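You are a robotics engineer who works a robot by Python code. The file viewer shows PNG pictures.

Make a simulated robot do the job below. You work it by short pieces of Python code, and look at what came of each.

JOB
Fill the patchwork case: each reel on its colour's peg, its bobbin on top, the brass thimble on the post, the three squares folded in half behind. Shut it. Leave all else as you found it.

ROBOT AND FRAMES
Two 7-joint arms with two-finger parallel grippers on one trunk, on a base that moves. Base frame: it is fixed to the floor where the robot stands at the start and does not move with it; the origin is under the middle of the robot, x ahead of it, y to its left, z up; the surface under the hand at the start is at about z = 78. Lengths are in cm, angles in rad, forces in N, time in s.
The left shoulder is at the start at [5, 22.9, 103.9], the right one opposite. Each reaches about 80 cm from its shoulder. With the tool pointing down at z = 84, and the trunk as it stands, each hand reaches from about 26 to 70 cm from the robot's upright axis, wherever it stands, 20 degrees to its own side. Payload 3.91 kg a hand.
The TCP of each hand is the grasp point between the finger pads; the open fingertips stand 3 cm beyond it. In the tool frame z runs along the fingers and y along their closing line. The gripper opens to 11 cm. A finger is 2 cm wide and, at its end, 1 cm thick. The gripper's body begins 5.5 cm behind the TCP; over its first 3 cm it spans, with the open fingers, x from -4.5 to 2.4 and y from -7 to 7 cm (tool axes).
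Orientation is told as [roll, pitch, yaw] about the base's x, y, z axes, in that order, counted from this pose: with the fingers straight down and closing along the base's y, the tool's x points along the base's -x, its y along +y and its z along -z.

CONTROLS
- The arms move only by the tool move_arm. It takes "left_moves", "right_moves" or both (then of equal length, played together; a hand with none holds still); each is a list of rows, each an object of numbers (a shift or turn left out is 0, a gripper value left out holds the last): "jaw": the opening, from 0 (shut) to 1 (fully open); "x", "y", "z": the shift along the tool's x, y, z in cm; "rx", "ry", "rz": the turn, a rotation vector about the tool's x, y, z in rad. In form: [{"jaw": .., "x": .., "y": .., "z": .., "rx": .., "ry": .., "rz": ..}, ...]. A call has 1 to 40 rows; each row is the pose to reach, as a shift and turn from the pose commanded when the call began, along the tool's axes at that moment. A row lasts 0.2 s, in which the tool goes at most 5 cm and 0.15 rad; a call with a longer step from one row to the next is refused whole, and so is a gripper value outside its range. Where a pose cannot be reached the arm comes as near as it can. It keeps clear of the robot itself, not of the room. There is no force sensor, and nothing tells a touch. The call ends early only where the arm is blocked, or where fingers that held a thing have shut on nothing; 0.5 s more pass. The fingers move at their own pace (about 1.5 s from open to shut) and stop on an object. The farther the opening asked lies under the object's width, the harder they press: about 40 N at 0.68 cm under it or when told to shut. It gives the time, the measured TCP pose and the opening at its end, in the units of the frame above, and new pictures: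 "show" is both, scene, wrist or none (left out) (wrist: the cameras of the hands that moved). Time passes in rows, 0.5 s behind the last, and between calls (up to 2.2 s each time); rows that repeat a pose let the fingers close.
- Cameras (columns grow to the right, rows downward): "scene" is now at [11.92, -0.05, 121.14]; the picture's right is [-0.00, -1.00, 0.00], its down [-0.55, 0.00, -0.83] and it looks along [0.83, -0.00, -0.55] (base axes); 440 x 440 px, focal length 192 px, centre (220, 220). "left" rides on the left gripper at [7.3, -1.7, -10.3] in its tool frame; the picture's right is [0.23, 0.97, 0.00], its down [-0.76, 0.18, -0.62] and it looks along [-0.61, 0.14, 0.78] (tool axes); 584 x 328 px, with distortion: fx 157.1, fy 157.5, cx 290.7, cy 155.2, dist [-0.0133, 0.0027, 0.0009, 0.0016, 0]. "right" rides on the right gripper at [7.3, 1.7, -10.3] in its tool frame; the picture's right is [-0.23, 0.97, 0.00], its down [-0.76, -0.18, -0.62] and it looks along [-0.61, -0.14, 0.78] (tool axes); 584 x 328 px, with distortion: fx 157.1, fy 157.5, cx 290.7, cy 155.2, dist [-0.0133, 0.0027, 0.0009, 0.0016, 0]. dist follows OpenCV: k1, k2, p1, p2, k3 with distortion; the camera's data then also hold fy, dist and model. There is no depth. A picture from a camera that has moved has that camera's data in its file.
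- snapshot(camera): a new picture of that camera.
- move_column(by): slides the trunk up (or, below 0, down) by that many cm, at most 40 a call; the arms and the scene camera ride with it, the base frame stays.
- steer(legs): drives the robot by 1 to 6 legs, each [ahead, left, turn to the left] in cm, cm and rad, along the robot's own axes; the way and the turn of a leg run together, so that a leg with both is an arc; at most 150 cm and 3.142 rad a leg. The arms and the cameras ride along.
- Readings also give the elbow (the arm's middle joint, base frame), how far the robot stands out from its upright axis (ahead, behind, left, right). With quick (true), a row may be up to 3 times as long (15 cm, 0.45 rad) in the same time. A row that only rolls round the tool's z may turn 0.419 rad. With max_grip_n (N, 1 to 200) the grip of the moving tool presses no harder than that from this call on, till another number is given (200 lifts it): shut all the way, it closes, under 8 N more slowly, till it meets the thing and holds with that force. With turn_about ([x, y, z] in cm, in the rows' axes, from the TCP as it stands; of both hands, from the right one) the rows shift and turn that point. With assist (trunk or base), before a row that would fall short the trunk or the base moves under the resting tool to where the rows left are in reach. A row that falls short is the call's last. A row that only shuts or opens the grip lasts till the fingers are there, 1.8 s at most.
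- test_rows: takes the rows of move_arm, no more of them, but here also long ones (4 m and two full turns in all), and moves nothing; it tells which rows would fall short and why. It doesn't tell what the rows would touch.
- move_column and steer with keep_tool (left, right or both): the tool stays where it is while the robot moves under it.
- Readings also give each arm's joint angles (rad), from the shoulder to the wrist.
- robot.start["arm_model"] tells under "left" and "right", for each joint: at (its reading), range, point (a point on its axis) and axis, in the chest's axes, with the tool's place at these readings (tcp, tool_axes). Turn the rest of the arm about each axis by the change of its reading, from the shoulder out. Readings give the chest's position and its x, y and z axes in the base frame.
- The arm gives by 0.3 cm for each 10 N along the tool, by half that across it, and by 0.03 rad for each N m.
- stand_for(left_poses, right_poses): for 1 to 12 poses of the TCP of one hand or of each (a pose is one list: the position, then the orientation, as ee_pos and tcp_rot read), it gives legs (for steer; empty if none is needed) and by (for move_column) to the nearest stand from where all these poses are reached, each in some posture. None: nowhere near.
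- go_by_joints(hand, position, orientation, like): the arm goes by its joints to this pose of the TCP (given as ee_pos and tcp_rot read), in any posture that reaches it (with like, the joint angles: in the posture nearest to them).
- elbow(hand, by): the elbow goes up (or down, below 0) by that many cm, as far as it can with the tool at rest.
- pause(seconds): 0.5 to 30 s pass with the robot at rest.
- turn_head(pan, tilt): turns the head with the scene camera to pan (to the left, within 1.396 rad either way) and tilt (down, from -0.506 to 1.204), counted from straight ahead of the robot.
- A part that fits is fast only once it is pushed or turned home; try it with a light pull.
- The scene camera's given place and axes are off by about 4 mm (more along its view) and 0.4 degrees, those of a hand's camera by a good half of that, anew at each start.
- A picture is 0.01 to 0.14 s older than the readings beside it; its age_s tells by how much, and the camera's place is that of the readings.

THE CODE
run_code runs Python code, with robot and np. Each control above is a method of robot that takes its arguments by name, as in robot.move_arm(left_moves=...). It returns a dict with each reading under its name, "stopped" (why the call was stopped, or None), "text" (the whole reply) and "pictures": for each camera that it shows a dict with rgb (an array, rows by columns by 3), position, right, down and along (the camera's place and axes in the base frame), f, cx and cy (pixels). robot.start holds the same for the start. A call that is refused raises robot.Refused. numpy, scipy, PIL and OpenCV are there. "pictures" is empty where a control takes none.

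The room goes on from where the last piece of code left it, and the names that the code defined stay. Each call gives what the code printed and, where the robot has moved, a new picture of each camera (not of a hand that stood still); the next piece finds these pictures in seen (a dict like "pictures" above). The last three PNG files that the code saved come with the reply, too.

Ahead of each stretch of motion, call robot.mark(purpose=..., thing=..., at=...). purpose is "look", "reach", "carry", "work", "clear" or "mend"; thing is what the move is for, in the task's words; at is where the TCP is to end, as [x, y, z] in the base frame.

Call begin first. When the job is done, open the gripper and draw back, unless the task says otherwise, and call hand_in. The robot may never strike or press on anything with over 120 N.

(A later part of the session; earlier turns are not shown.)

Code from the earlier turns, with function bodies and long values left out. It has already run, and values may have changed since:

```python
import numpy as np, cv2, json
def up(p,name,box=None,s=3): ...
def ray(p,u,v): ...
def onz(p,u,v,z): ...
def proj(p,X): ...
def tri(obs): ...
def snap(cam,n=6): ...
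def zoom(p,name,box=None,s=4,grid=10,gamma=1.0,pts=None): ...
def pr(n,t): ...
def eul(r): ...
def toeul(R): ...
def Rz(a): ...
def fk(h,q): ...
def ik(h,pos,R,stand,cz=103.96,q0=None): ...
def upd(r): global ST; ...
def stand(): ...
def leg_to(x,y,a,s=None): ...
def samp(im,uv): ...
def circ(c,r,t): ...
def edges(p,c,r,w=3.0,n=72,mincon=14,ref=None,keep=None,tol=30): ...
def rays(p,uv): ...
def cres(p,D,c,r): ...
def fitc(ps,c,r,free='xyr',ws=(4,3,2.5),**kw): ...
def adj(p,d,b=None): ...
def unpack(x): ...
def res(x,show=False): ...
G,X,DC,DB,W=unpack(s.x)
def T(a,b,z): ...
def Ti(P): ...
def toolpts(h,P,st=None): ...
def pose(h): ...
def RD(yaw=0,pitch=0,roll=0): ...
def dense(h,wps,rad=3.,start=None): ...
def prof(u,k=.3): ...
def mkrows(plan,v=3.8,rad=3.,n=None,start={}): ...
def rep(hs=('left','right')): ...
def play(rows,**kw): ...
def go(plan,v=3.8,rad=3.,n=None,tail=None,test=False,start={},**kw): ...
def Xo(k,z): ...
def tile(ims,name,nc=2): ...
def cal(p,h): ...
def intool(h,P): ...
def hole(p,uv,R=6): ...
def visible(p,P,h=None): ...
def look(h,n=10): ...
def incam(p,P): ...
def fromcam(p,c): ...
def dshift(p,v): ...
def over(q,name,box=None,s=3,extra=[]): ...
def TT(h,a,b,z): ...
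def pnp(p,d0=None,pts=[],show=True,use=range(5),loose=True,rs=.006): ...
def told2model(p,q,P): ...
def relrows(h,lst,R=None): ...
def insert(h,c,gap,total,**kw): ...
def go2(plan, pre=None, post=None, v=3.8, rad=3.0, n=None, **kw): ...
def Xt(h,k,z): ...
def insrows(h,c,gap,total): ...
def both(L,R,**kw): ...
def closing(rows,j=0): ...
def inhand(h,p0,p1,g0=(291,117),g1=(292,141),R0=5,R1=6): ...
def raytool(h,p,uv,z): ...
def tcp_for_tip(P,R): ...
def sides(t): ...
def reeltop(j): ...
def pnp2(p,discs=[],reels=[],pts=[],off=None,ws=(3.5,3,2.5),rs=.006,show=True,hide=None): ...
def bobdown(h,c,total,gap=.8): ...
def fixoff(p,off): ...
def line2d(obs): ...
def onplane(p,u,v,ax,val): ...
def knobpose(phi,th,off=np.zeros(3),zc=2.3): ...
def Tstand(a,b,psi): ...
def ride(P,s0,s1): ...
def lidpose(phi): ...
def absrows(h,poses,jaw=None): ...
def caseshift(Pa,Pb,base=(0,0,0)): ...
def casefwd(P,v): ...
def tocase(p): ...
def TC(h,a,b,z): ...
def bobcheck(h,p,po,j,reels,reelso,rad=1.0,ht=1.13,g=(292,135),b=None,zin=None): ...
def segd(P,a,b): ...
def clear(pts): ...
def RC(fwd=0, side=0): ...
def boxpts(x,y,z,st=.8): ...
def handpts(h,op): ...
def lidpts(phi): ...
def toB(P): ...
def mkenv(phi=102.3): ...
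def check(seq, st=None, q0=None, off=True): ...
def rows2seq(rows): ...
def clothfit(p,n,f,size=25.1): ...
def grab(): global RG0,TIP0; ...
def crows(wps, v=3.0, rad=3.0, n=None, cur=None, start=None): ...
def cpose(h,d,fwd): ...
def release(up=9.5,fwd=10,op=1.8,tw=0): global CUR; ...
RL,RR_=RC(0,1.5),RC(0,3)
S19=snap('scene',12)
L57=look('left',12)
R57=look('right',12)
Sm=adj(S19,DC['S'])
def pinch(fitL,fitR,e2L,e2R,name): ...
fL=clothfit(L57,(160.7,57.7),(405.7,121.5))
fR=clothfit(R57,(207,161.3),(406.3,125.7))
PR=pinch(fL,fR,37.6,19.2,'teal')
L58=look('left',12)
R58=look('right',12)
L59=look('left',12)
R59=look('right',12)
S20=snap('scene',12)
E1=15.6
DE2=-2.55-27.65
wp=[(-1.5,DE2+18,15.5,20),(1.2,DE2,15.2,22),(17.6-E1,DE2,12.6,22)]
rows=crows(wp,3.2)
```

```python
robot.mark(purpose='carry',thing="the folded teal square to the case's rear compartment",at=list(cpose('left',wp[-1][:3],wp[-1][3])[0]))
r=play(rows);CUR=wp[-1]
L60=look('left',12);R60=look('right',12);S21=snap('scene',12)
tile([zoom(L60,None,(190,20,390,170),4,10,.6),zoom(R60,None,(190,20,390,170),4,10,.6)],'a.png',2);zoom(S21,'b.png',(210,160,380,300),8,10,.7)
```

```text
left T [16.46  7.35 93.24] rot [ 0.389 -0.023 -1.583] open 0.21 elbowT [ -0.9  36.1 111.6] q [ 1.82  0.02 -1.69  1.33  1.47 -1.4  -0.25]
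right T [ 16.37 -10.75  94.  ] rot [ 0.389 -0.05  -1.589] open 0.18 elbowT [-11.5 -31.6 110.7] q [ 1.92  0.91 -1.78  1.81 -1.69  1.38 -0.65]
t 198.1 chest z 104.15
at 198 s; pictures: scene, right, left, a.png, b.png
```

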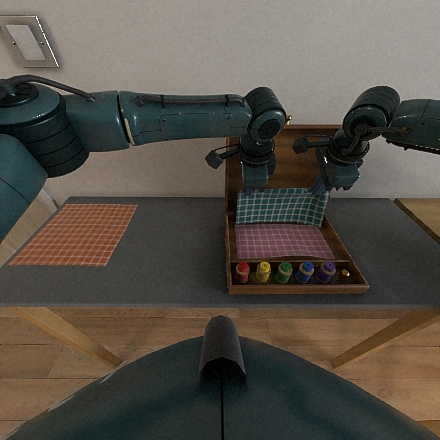

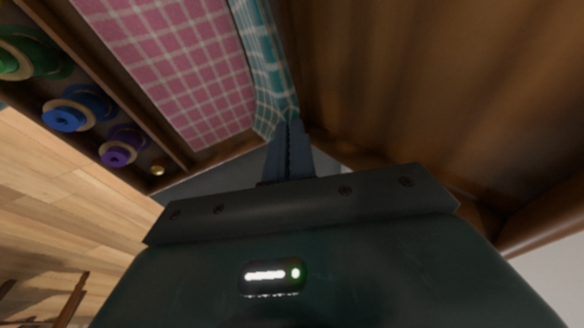

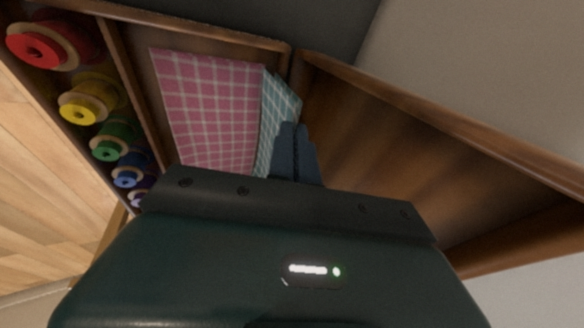

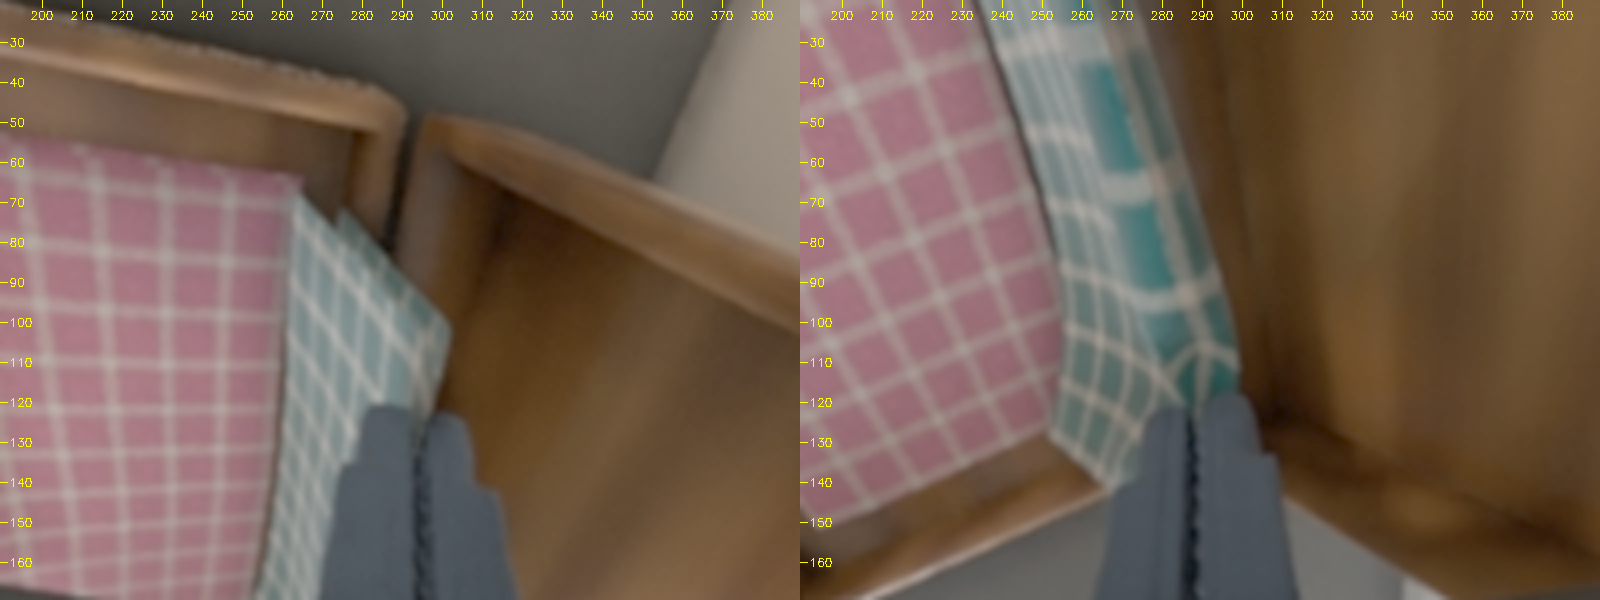

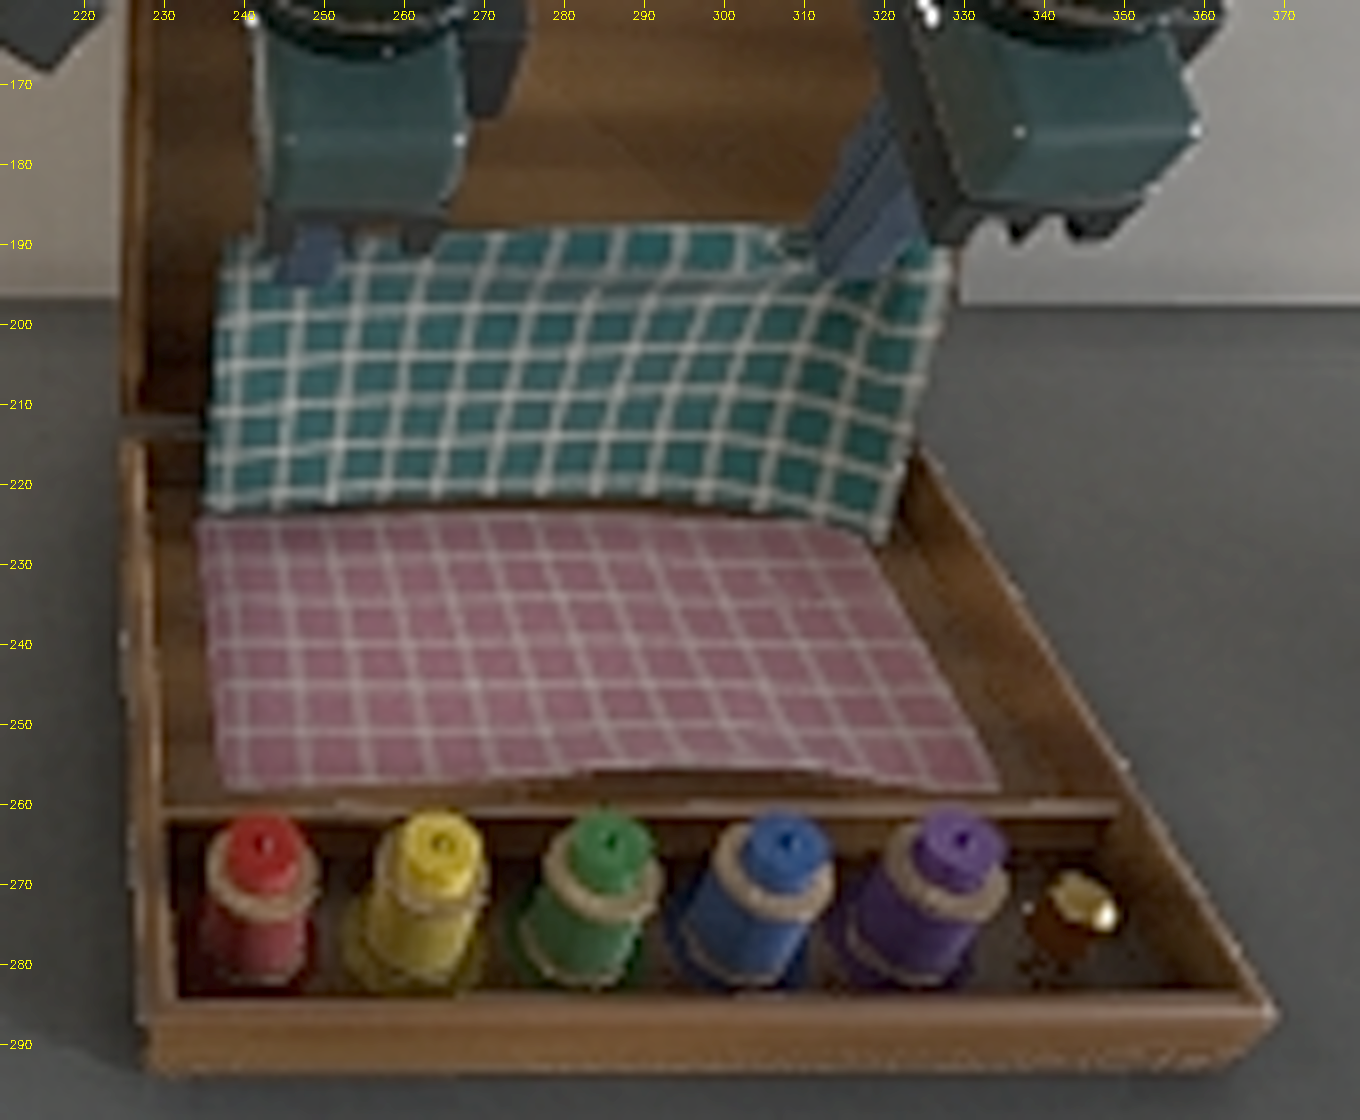

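```python
t=tri([(fixoff(L60,[.05,.15,-.9]),264,67.5),(adj(S21,DC['S']),235,223.7)]);print(Ti(t[0]).round(2),t[1])
t=tri([(fixoff(R60,[-.25,-.1,-.2]),252.3,128.5),(adj(S21,DC['S']),320,227.3)]);print(Ti(t[0]).round(2),t[1])
D2=DE2+.25
lay=[(17.0-E1,D2,12.45,22),(14.9-E1,D2,11.3,22),(6.6-E1,D2,2.0,22)]
rows=crows(lay,1.3,rad=1.5);check(rows2seq(rows));print(robot.test_rows(**rows)['text'])
robot.mark(purpose='carry',thing='the folded teal square, laid flat on the pink one',at=list(cpose('left',lay[-1][:3],22)[0]))
r=play(rows);CUR=lay[-1]
L61=look('left',12);R61=look('right',12);S22=snap('scene',12)
tile([zoom(L61,None,(230,60,430,190),4,10,.6),zoom(R61,None,(230,30,430,180),4,10,.6)],'a.png',2);zoom(S22,'b.png',(210,180,380,300),8,10,.7)
```

```text
[17.52  9.64 79.26] [0.12, 0.12]
[ 14.72 -14.63  80.57] [0.03, 0.03]
{'left elbowroom': (0.7, 15), 'left hand-case': (1.7, 17), 'left hand-lid': (4.5, 0), 'right elbowroom': (0.2, 17), 'right hand-case': (1.7, 17), 'right hand-lid': (4.5, 0), 'hand-hand': (2.5, 0), 'hand-arm': (4.5, 0)}
every row is in reach
left T [ 5.37  7.72 82.73] rot [ 0.398 -0.028 -1.589] open 0.21 elbowT [ -0.3  37.3 107.9] q [ 1.71  0.06 -1.82  1.79  1.25 -1.34  0.22]
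right T [  5.4  -10.48  83.3 ] rot [ 0.384 -0.042 -1.587] open 0.18 elbowT [-16.  -35.6 106.3] q [ 1.76  1.12 -1.91  2.26 -1.99  1.29 -0.34]
t 202.1 chest z 104.11
at 202 s; pictures: scene, right, left, a.png, b.png
```

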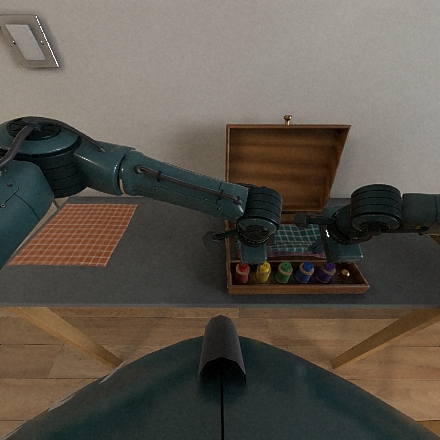

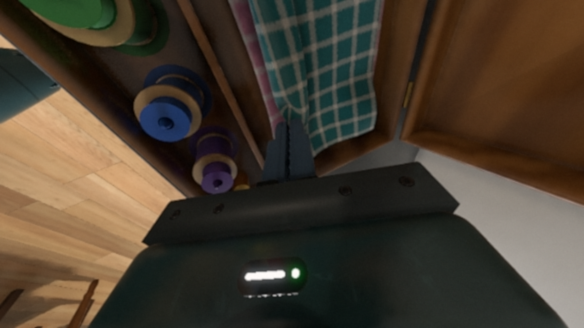

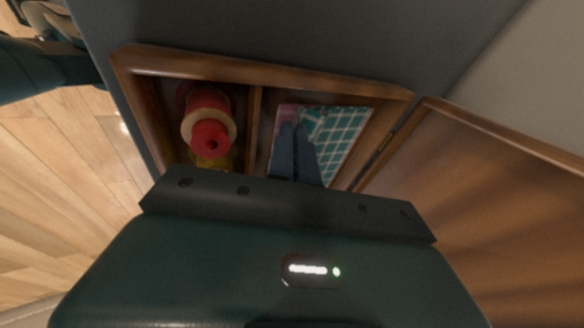

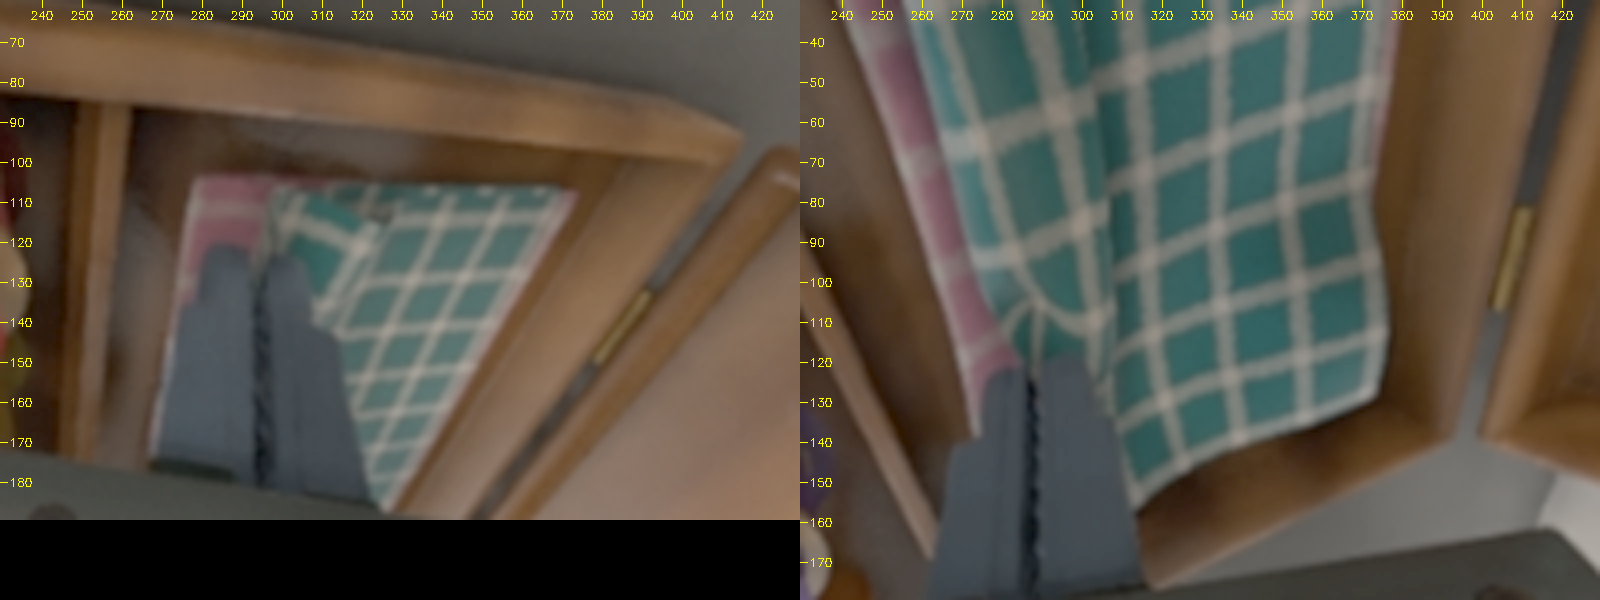

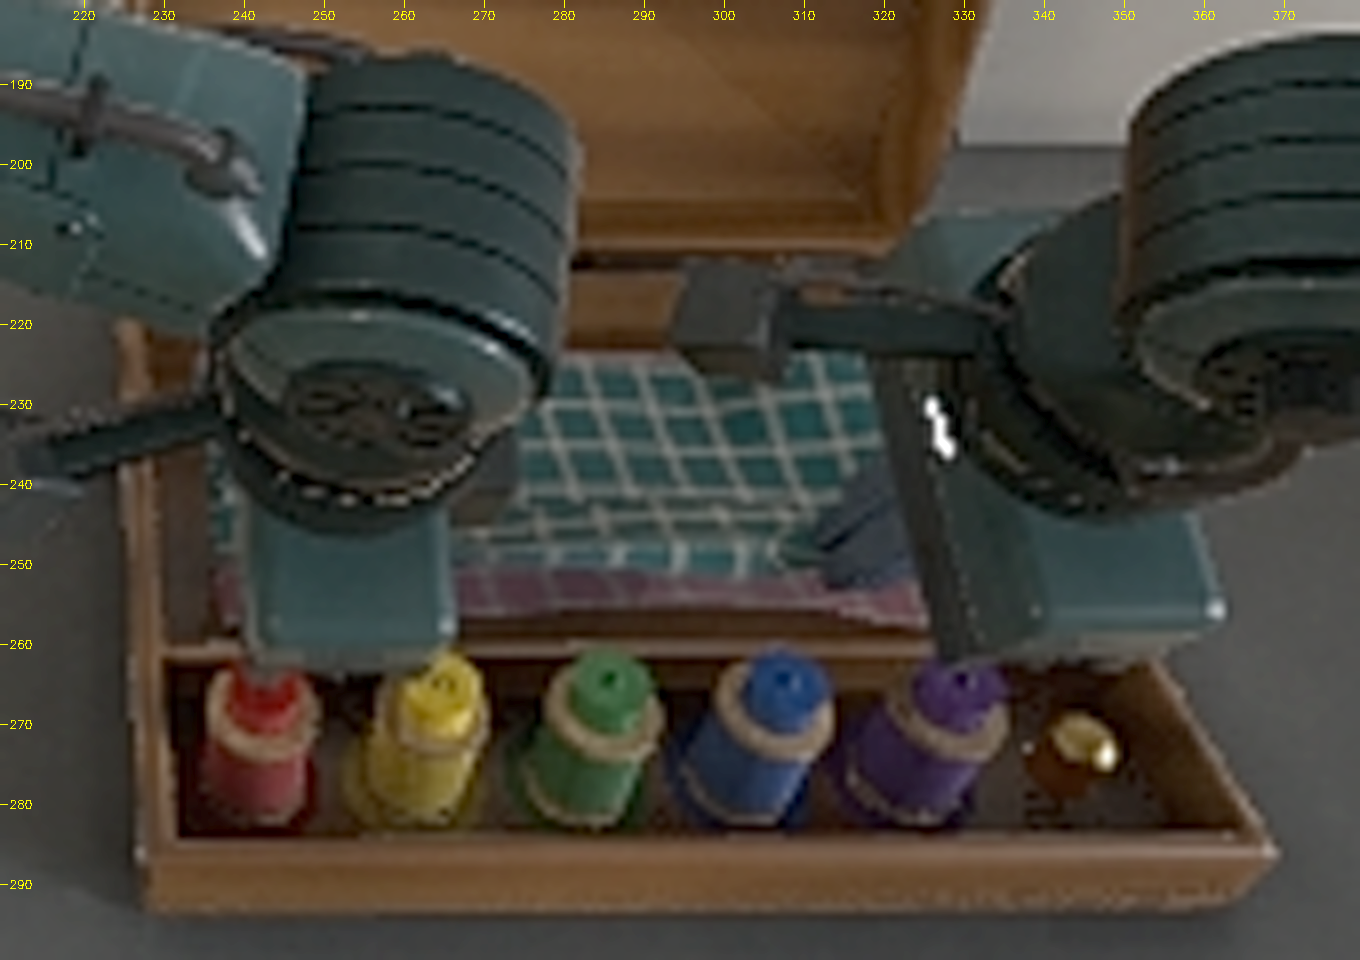

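```python
Lp=snap('left');Rp=snap('right');Sp=snap('scene')
zoom(Lp,'L.png',(80,0,520,328),3,20,.8);zoom(Rp,'R.png',(80,0,520,328),3,20,.8);zoom(Sp,'S.png',(170,120,400,300),5,10,.8)
```

```text
at 202 s; pictures: L.png, R.png, S.png
```

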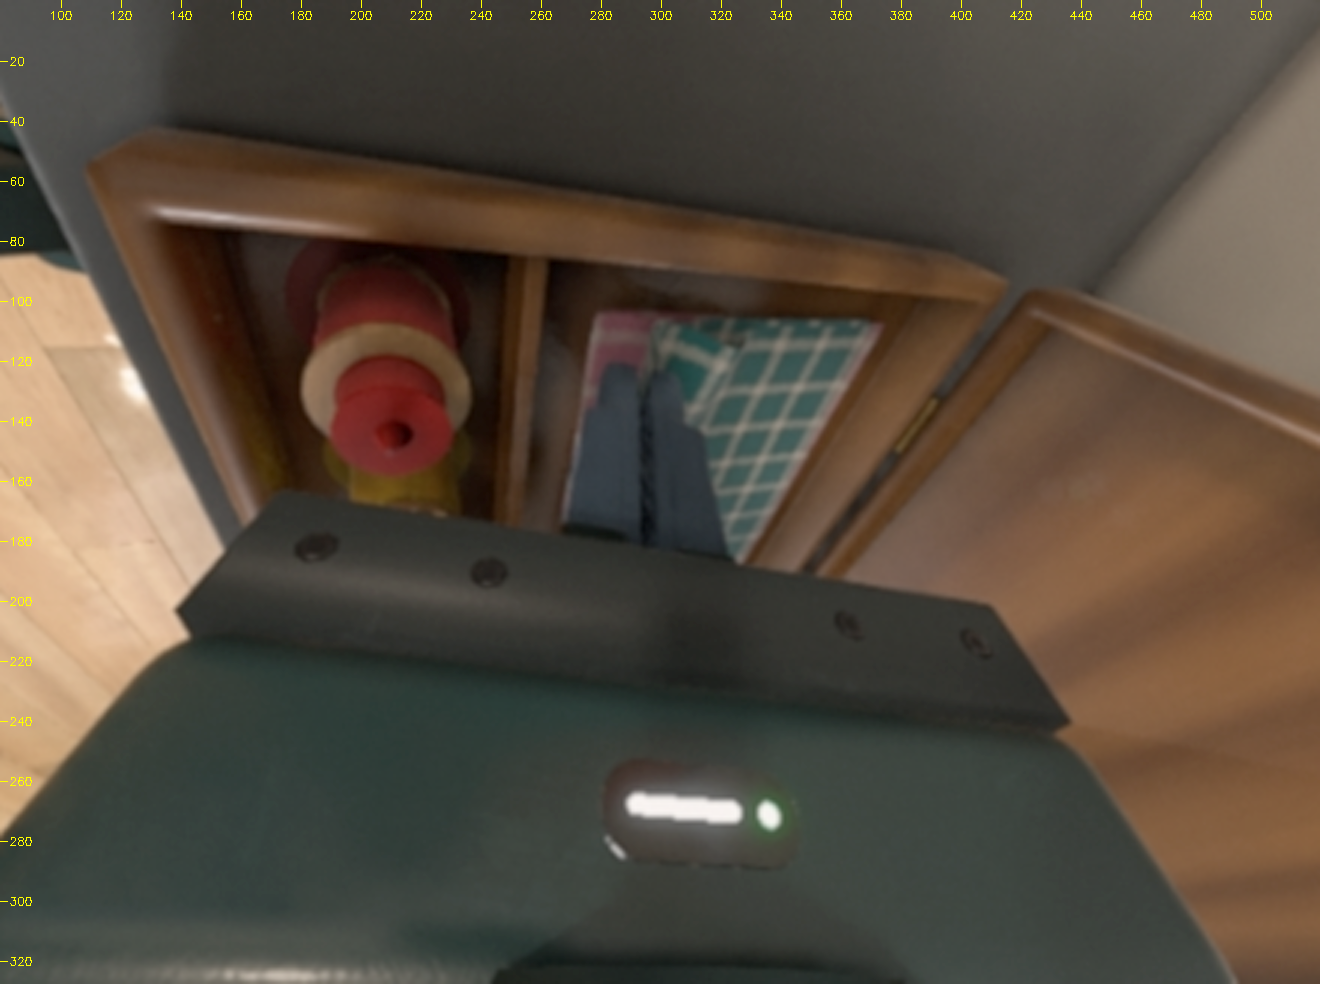

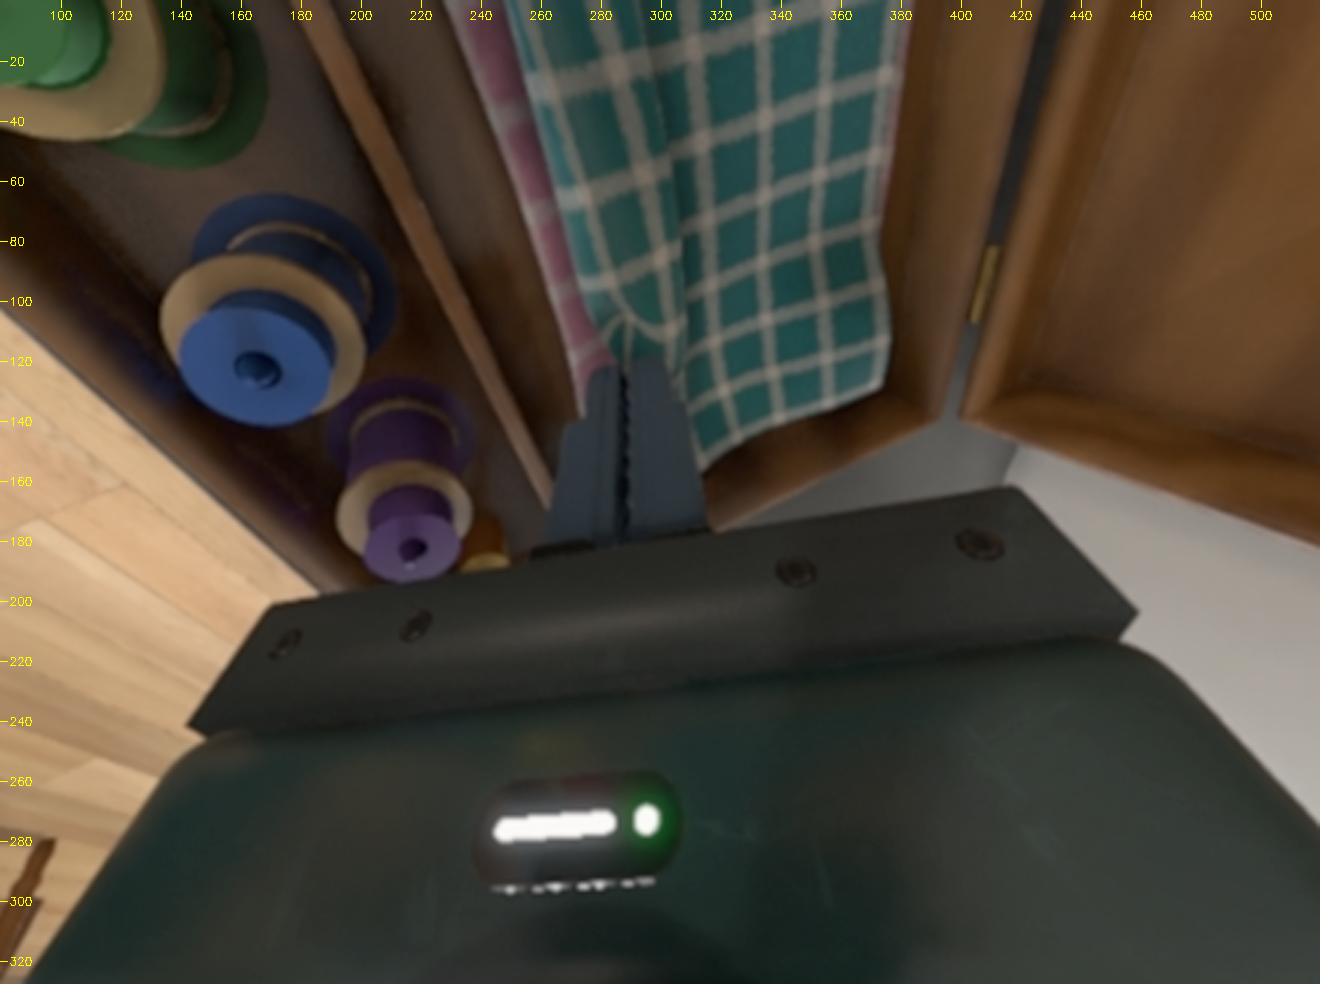

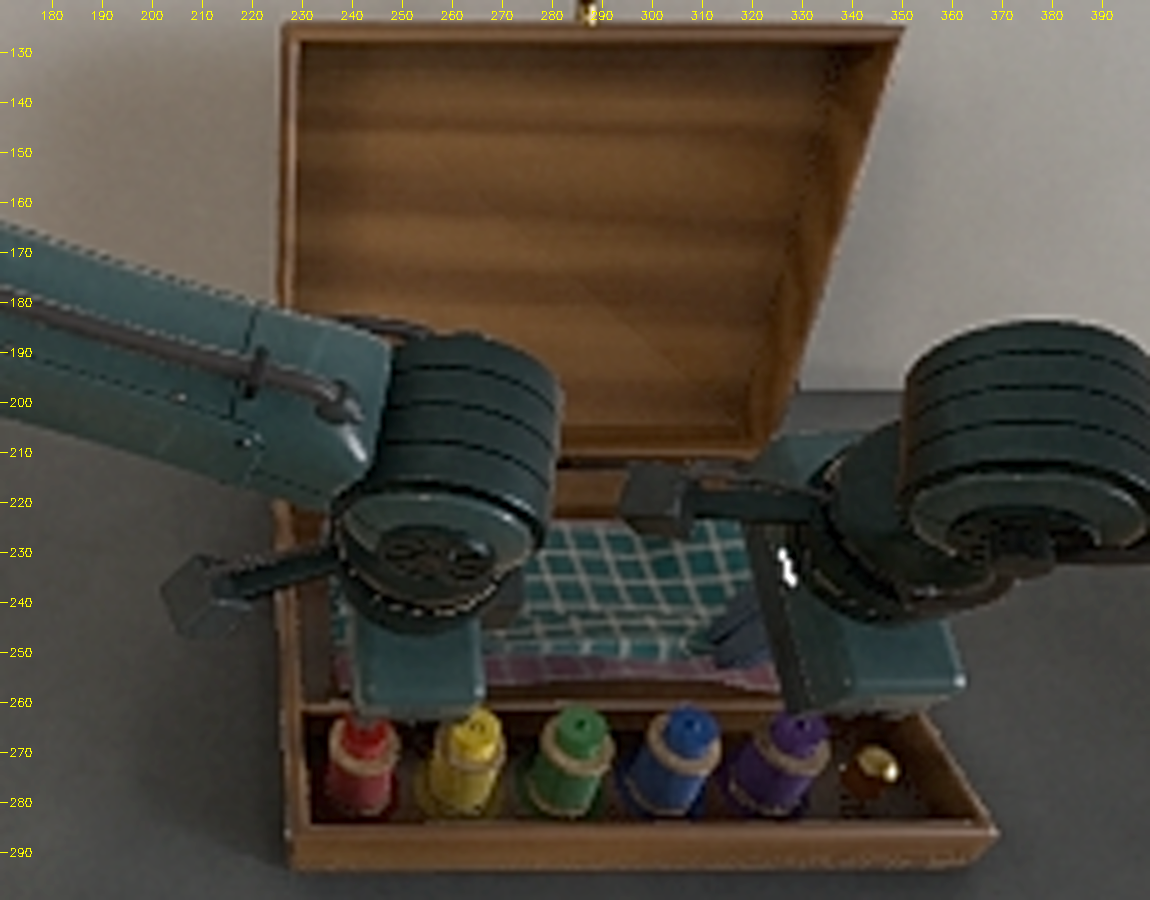

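```python
wp=[(5.8-E1,CUR[1],2.35,22)]
rows=crows(wp,.6,n=3)
check(rows2seq(rows));print(robot.test_rows(**rows)['text'])
robot.mark(purpose='work',thing='the teal square, drawn flat in the rear compartment',at=list(cpose('left',wp[0][:3],22)[0]))
play(rows);CUR=wp[-1]
Lp=snap('left');Rp=snap('right');Sp=snap('scene')
zoom(Lp,'L.png',(220,60,440,220),6,20,.8);zoom(Rp,'R.png',(200,0,440,200),5,20,.8);zoom(Sp,'S.png',(210,190,380,300),6,10,.8)
```

```text
{'left elbowroom': (0.7, 0), 'left hand-case': (1.4, 2), 'right elbowroom': (0.2, 0), 'right hand-case': (1.5, 2), 'hand-hand': (2.5, 0), 'hand-arm': (4.5, 0)}
every row is in reach
left T [ 4.58  7.69 82.96] rot [ 0.389 -0.023 -1.582] open 0.21 elbowT [ -0.3  37.2 108.1] q [ 1.72  0.05 -1.81  1.8   1.26 -1.36  0.24]
right T [  4.68 -10.55  83.63] rot [ 0.382 -0.042 -1.585] open 0.18 elbowT [-16.5 -35.8 106.4] q [ 1.77  1.14 -1.91  2.29 -1.99  1.3  -0.34]
t 203.1 chest z 104.11
at 203 s; pictures: scene, right, left, L.png, R.png, S.png
```

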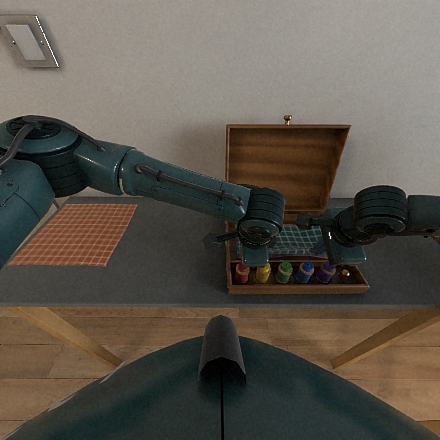

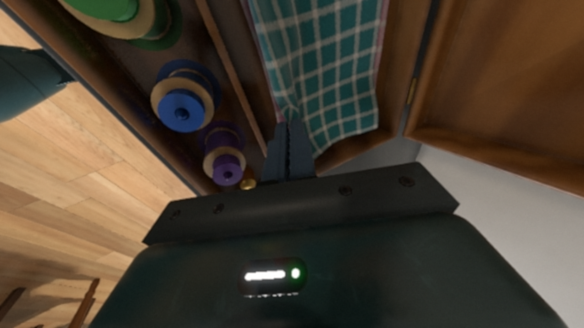

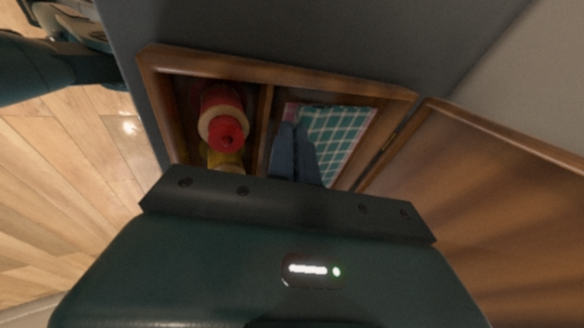

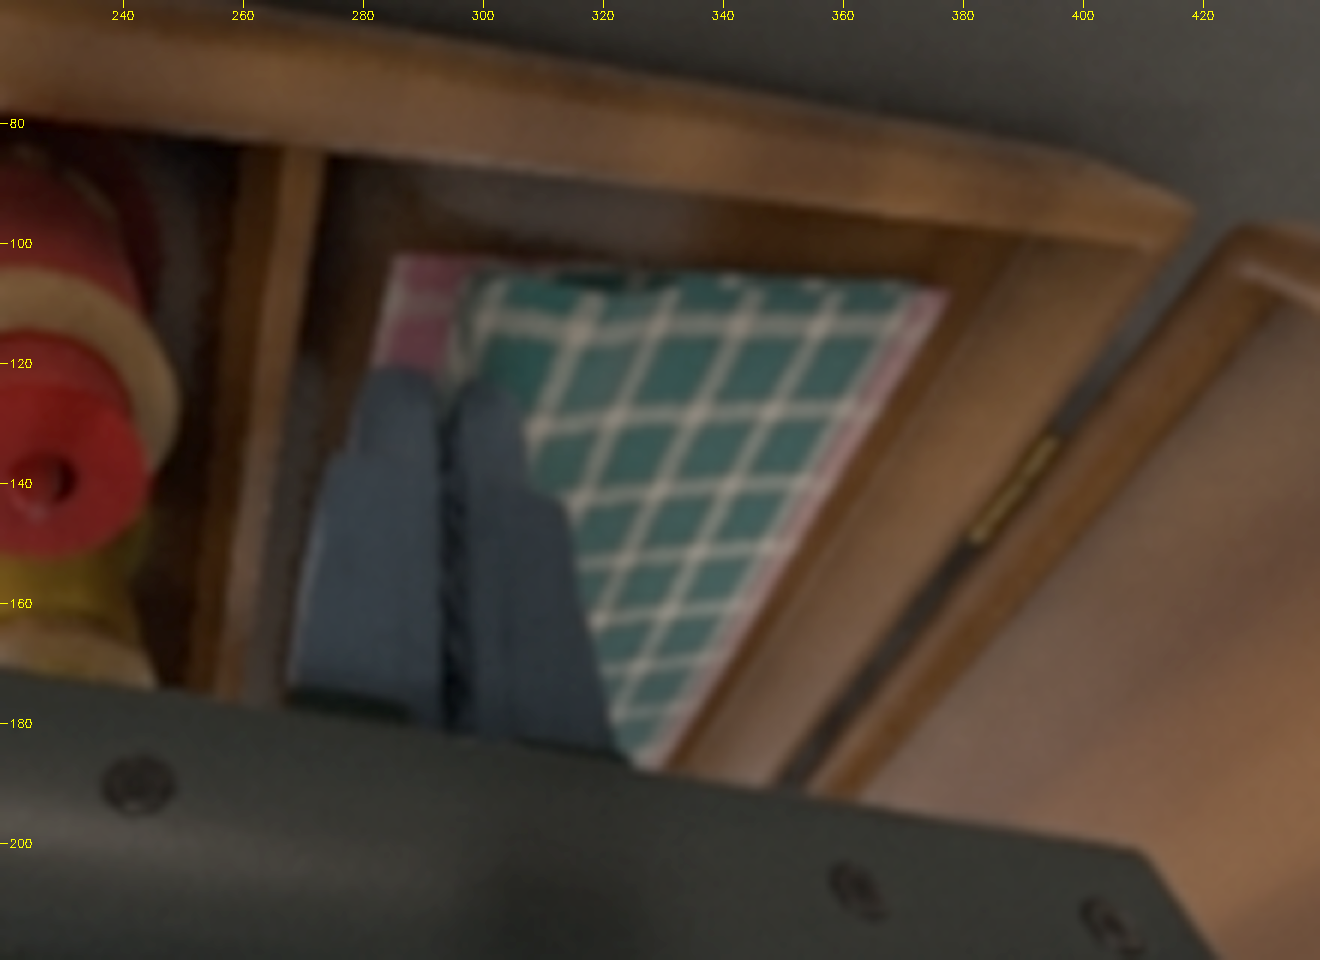

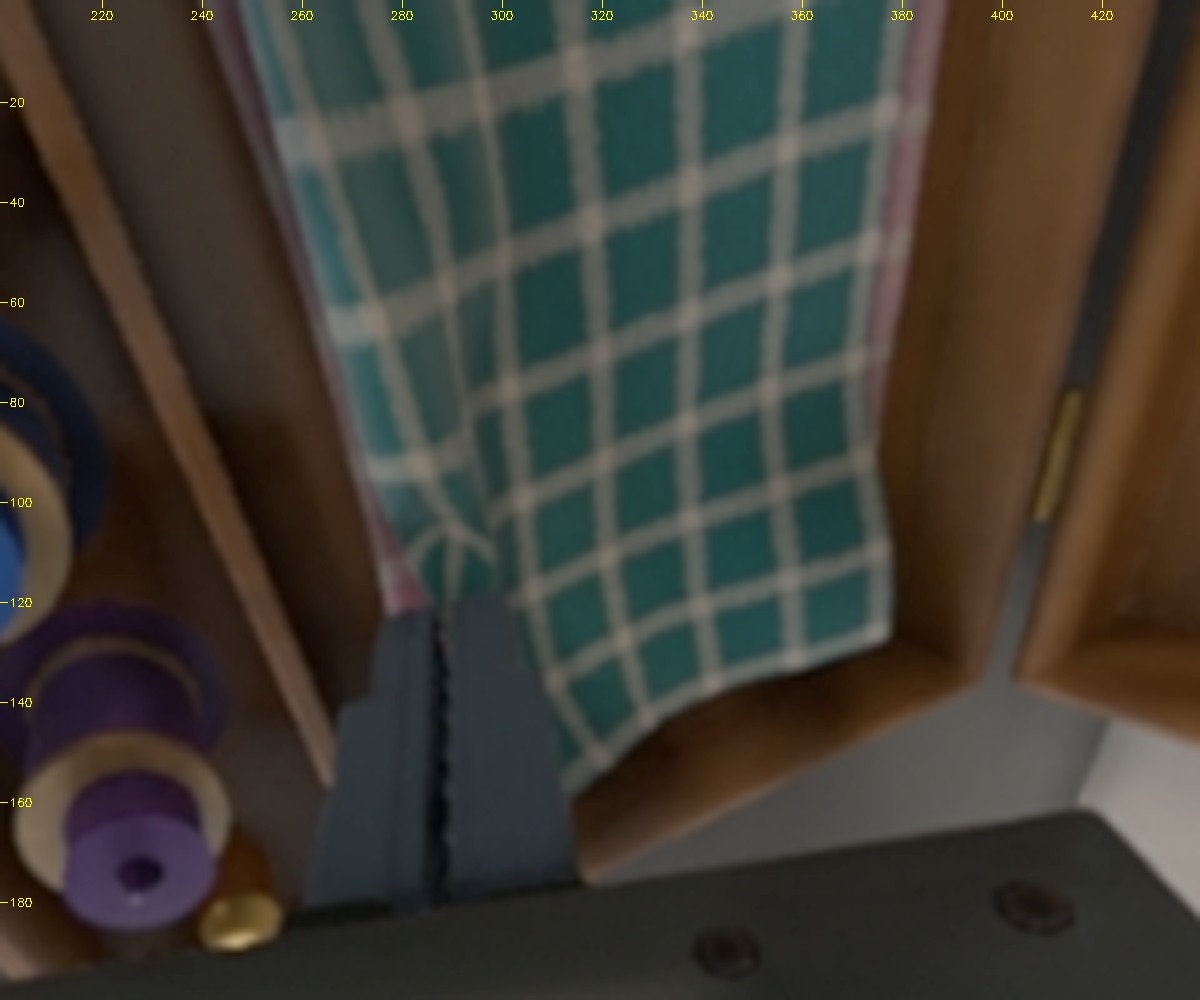

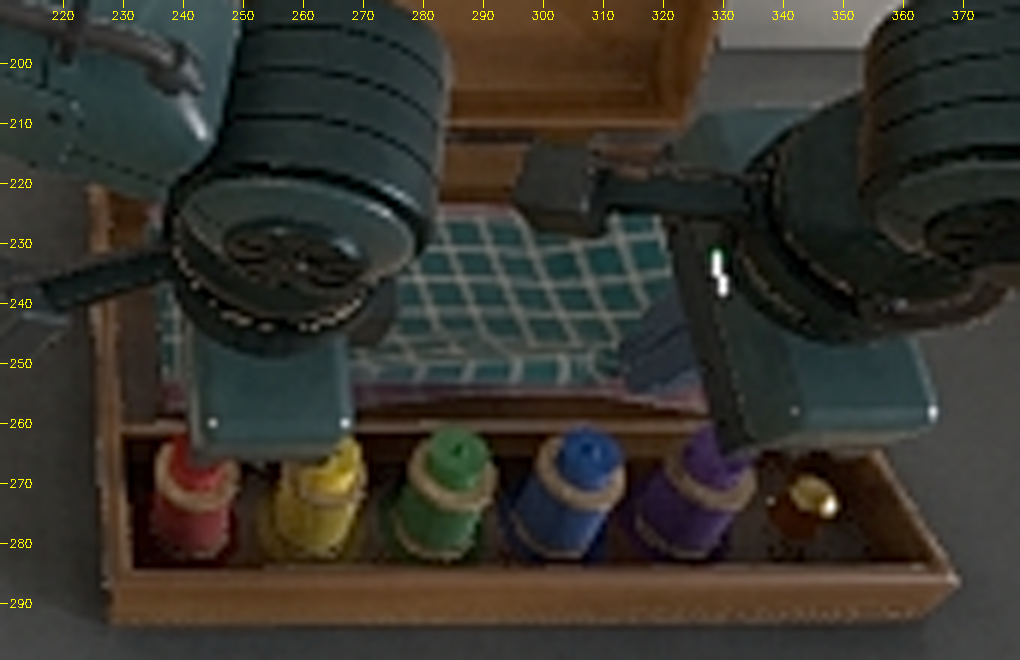

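```python
print(Ti(Rp['position']),Ti(Lp['position']))
# crossing points along the far edge and right edge of the top layer
far=[(378,22),(374,47),(371,72),(373,91),(376,109),(377,126)]
rt=[(377,126),(359,131),(342,136),(329,143),(319,151)]
for q in far: print(q,onplane(Rp,*q,2,79.6),onplane(Rp,*q,0,16.3))
for q in rt: print(q,onplane(Rp,*q,2,79.6),onplane(Rp,*q,1,-15.0))
for q in [(388,2),(384,25),(379,60),(376,80)]: print('pink',q,onplane(Rp,*q,2,79.4))
mid=[(337,7),(337,36),(337,61),(337,84),(338,103),(339,121),(342,136)]
for q in mid: print(q,onplane(Rp,*q,2,79.6))
mid=[(315,13),(318,44),(320,70),(320,92),(321,111),(324,127),(329,143)]
for q in mid: print(q,onplane(Rp,*q,2,79.6))
```

```text
[ 2.5657187 -2.7900287 93.44     ] [-0.89079846 15.29015352 91.68      ]
(378, 22) [16.34 -4.68 79.6 ] [16.3  -4.67 79.64]
(374, 47) [16.16 -6.52 79.6 ] [16.3  -6.56 79.45]
(371, 72) [16.07 -8.73 79.6 ] [16.3  -8.83 79.36]
(373, 91) [ 16.6  -10.91  79.6 ] [ 16.3  -10.73  79.9 ]
(376, 109) [ 17.39 -13.43  79.6 ] [ 16.3  -12.65  80.62]
(377, 126) [ 17.96 -16.16  79.6 ] [ 16.3  -14.72  81.09]
(377, 126) [ 17.96 -16.16  79.6 ] [ 16.63 -15.    80.8 ]
(359, 131) [ 14.98 -15.6   79.6 ] [ 14.4  -15.    80.25]
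(342, 136) [ 12.38 -15.16  79.6 ] [ 12.25 -15.    79.78]
(329, 143) [ 10.46 -15.32  79.6 ] [ 10.26 -15.    79.95]
(319, 151) [  8.96 -15.84  79.6 ] [  8.55 -15.    80.49]
pink (388, 2) [17.41 -3.54 79.4 ]
pink (384, 25) [17.28 -5.08 79.4 ]
pink (379, 60) [17.16 -7.93 79.4 ]
pink (376, 80) [17.07 -9.89 79.4 ]
(337, 7) [12.19 -2.87 79.6 ]
(337, 36) [12.11 -4.7  79.6 ]
(337, 61) [12.02 -6.57 79.6 ]
(337, 84) [11.93 -8.6  79.6 ]
(338, 103) [ 11.97 -10.61  79.6 ]
(339, 121) [ 12.01 -12.84  79.6 ]
(342, 136) [ 12.38 -15.16  79.6 ]
(315, 13) [10.27 -2.84 79.6 ]
(318, 44) [10.27 -4.81 79.6 ]
(320, 70) [10.22 -6.79 79.6 ]
(320, 92) [ 9.98 -8.72 79.6 ]
(321, 111) [  9.86 -10.71  79.6 ]
(324, 127) [ 10.01 -12.76  79.6 ]
(329, 143) [ 10.46 -15.32  79.6 ]
at 203 s; pictures: none, as the robot has not moved
```

```python
wp=[(8.8-E1,CUR[1],6.6,22),(13.2-E1,CUR[1],10.4,22)]
rows=crows(wp,1.8,rad=2.5)
check(rows2seq(rows));print(robot.test_rows(**rows)['text'])
robot.mark(purpose='mend',thing="the teal square's tucked corner",at=list(cpose('left',wp[-1][:3],22)[0]))
play(rows);CUR=wp[-1]
Lp=snap('left');Rp=snap('right');Sp=snap('scene')
zoom(Lp,'L.png',(180,40,440,220),5,20,.8);zoom(Rp,'R.png',(180,0,440,200),5,20,.8);zoom(Sp,'S.png',(210,170,380,300),6,10,.8)
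```

```text
{'left elbowroom': (0.7, 0), 'left hand-case': (1.7, 0), 'right elbowroom': (0.2, 0), 'right hand-case': (1.8, 0), 'hand-hand': (2.5, 0), 'hand-arm': (4.5, 0)}
every row is in reach
left T [11.9   7.6  91.13] rot [ 0.39  -0.017 -1.578] open 0.21 elbowT [ -0.9  37.4 111.4] q [ 1.82  0.06 -1.7   1.54  1.43 -1.41 -0.07]
right T [ 12.07 -10.51  91.62] rot [ 0.38  -0.04  -1.585] open 0.18 elbowT [-13.4 -33.5 109.6] q [ 1.9   1.   -1.8   2.   -1.74  1.37 -0.55]
t 205.4 chest z 104.15
at 206 s; pictures: scene, right, left, L.png, R.png, S.png
```

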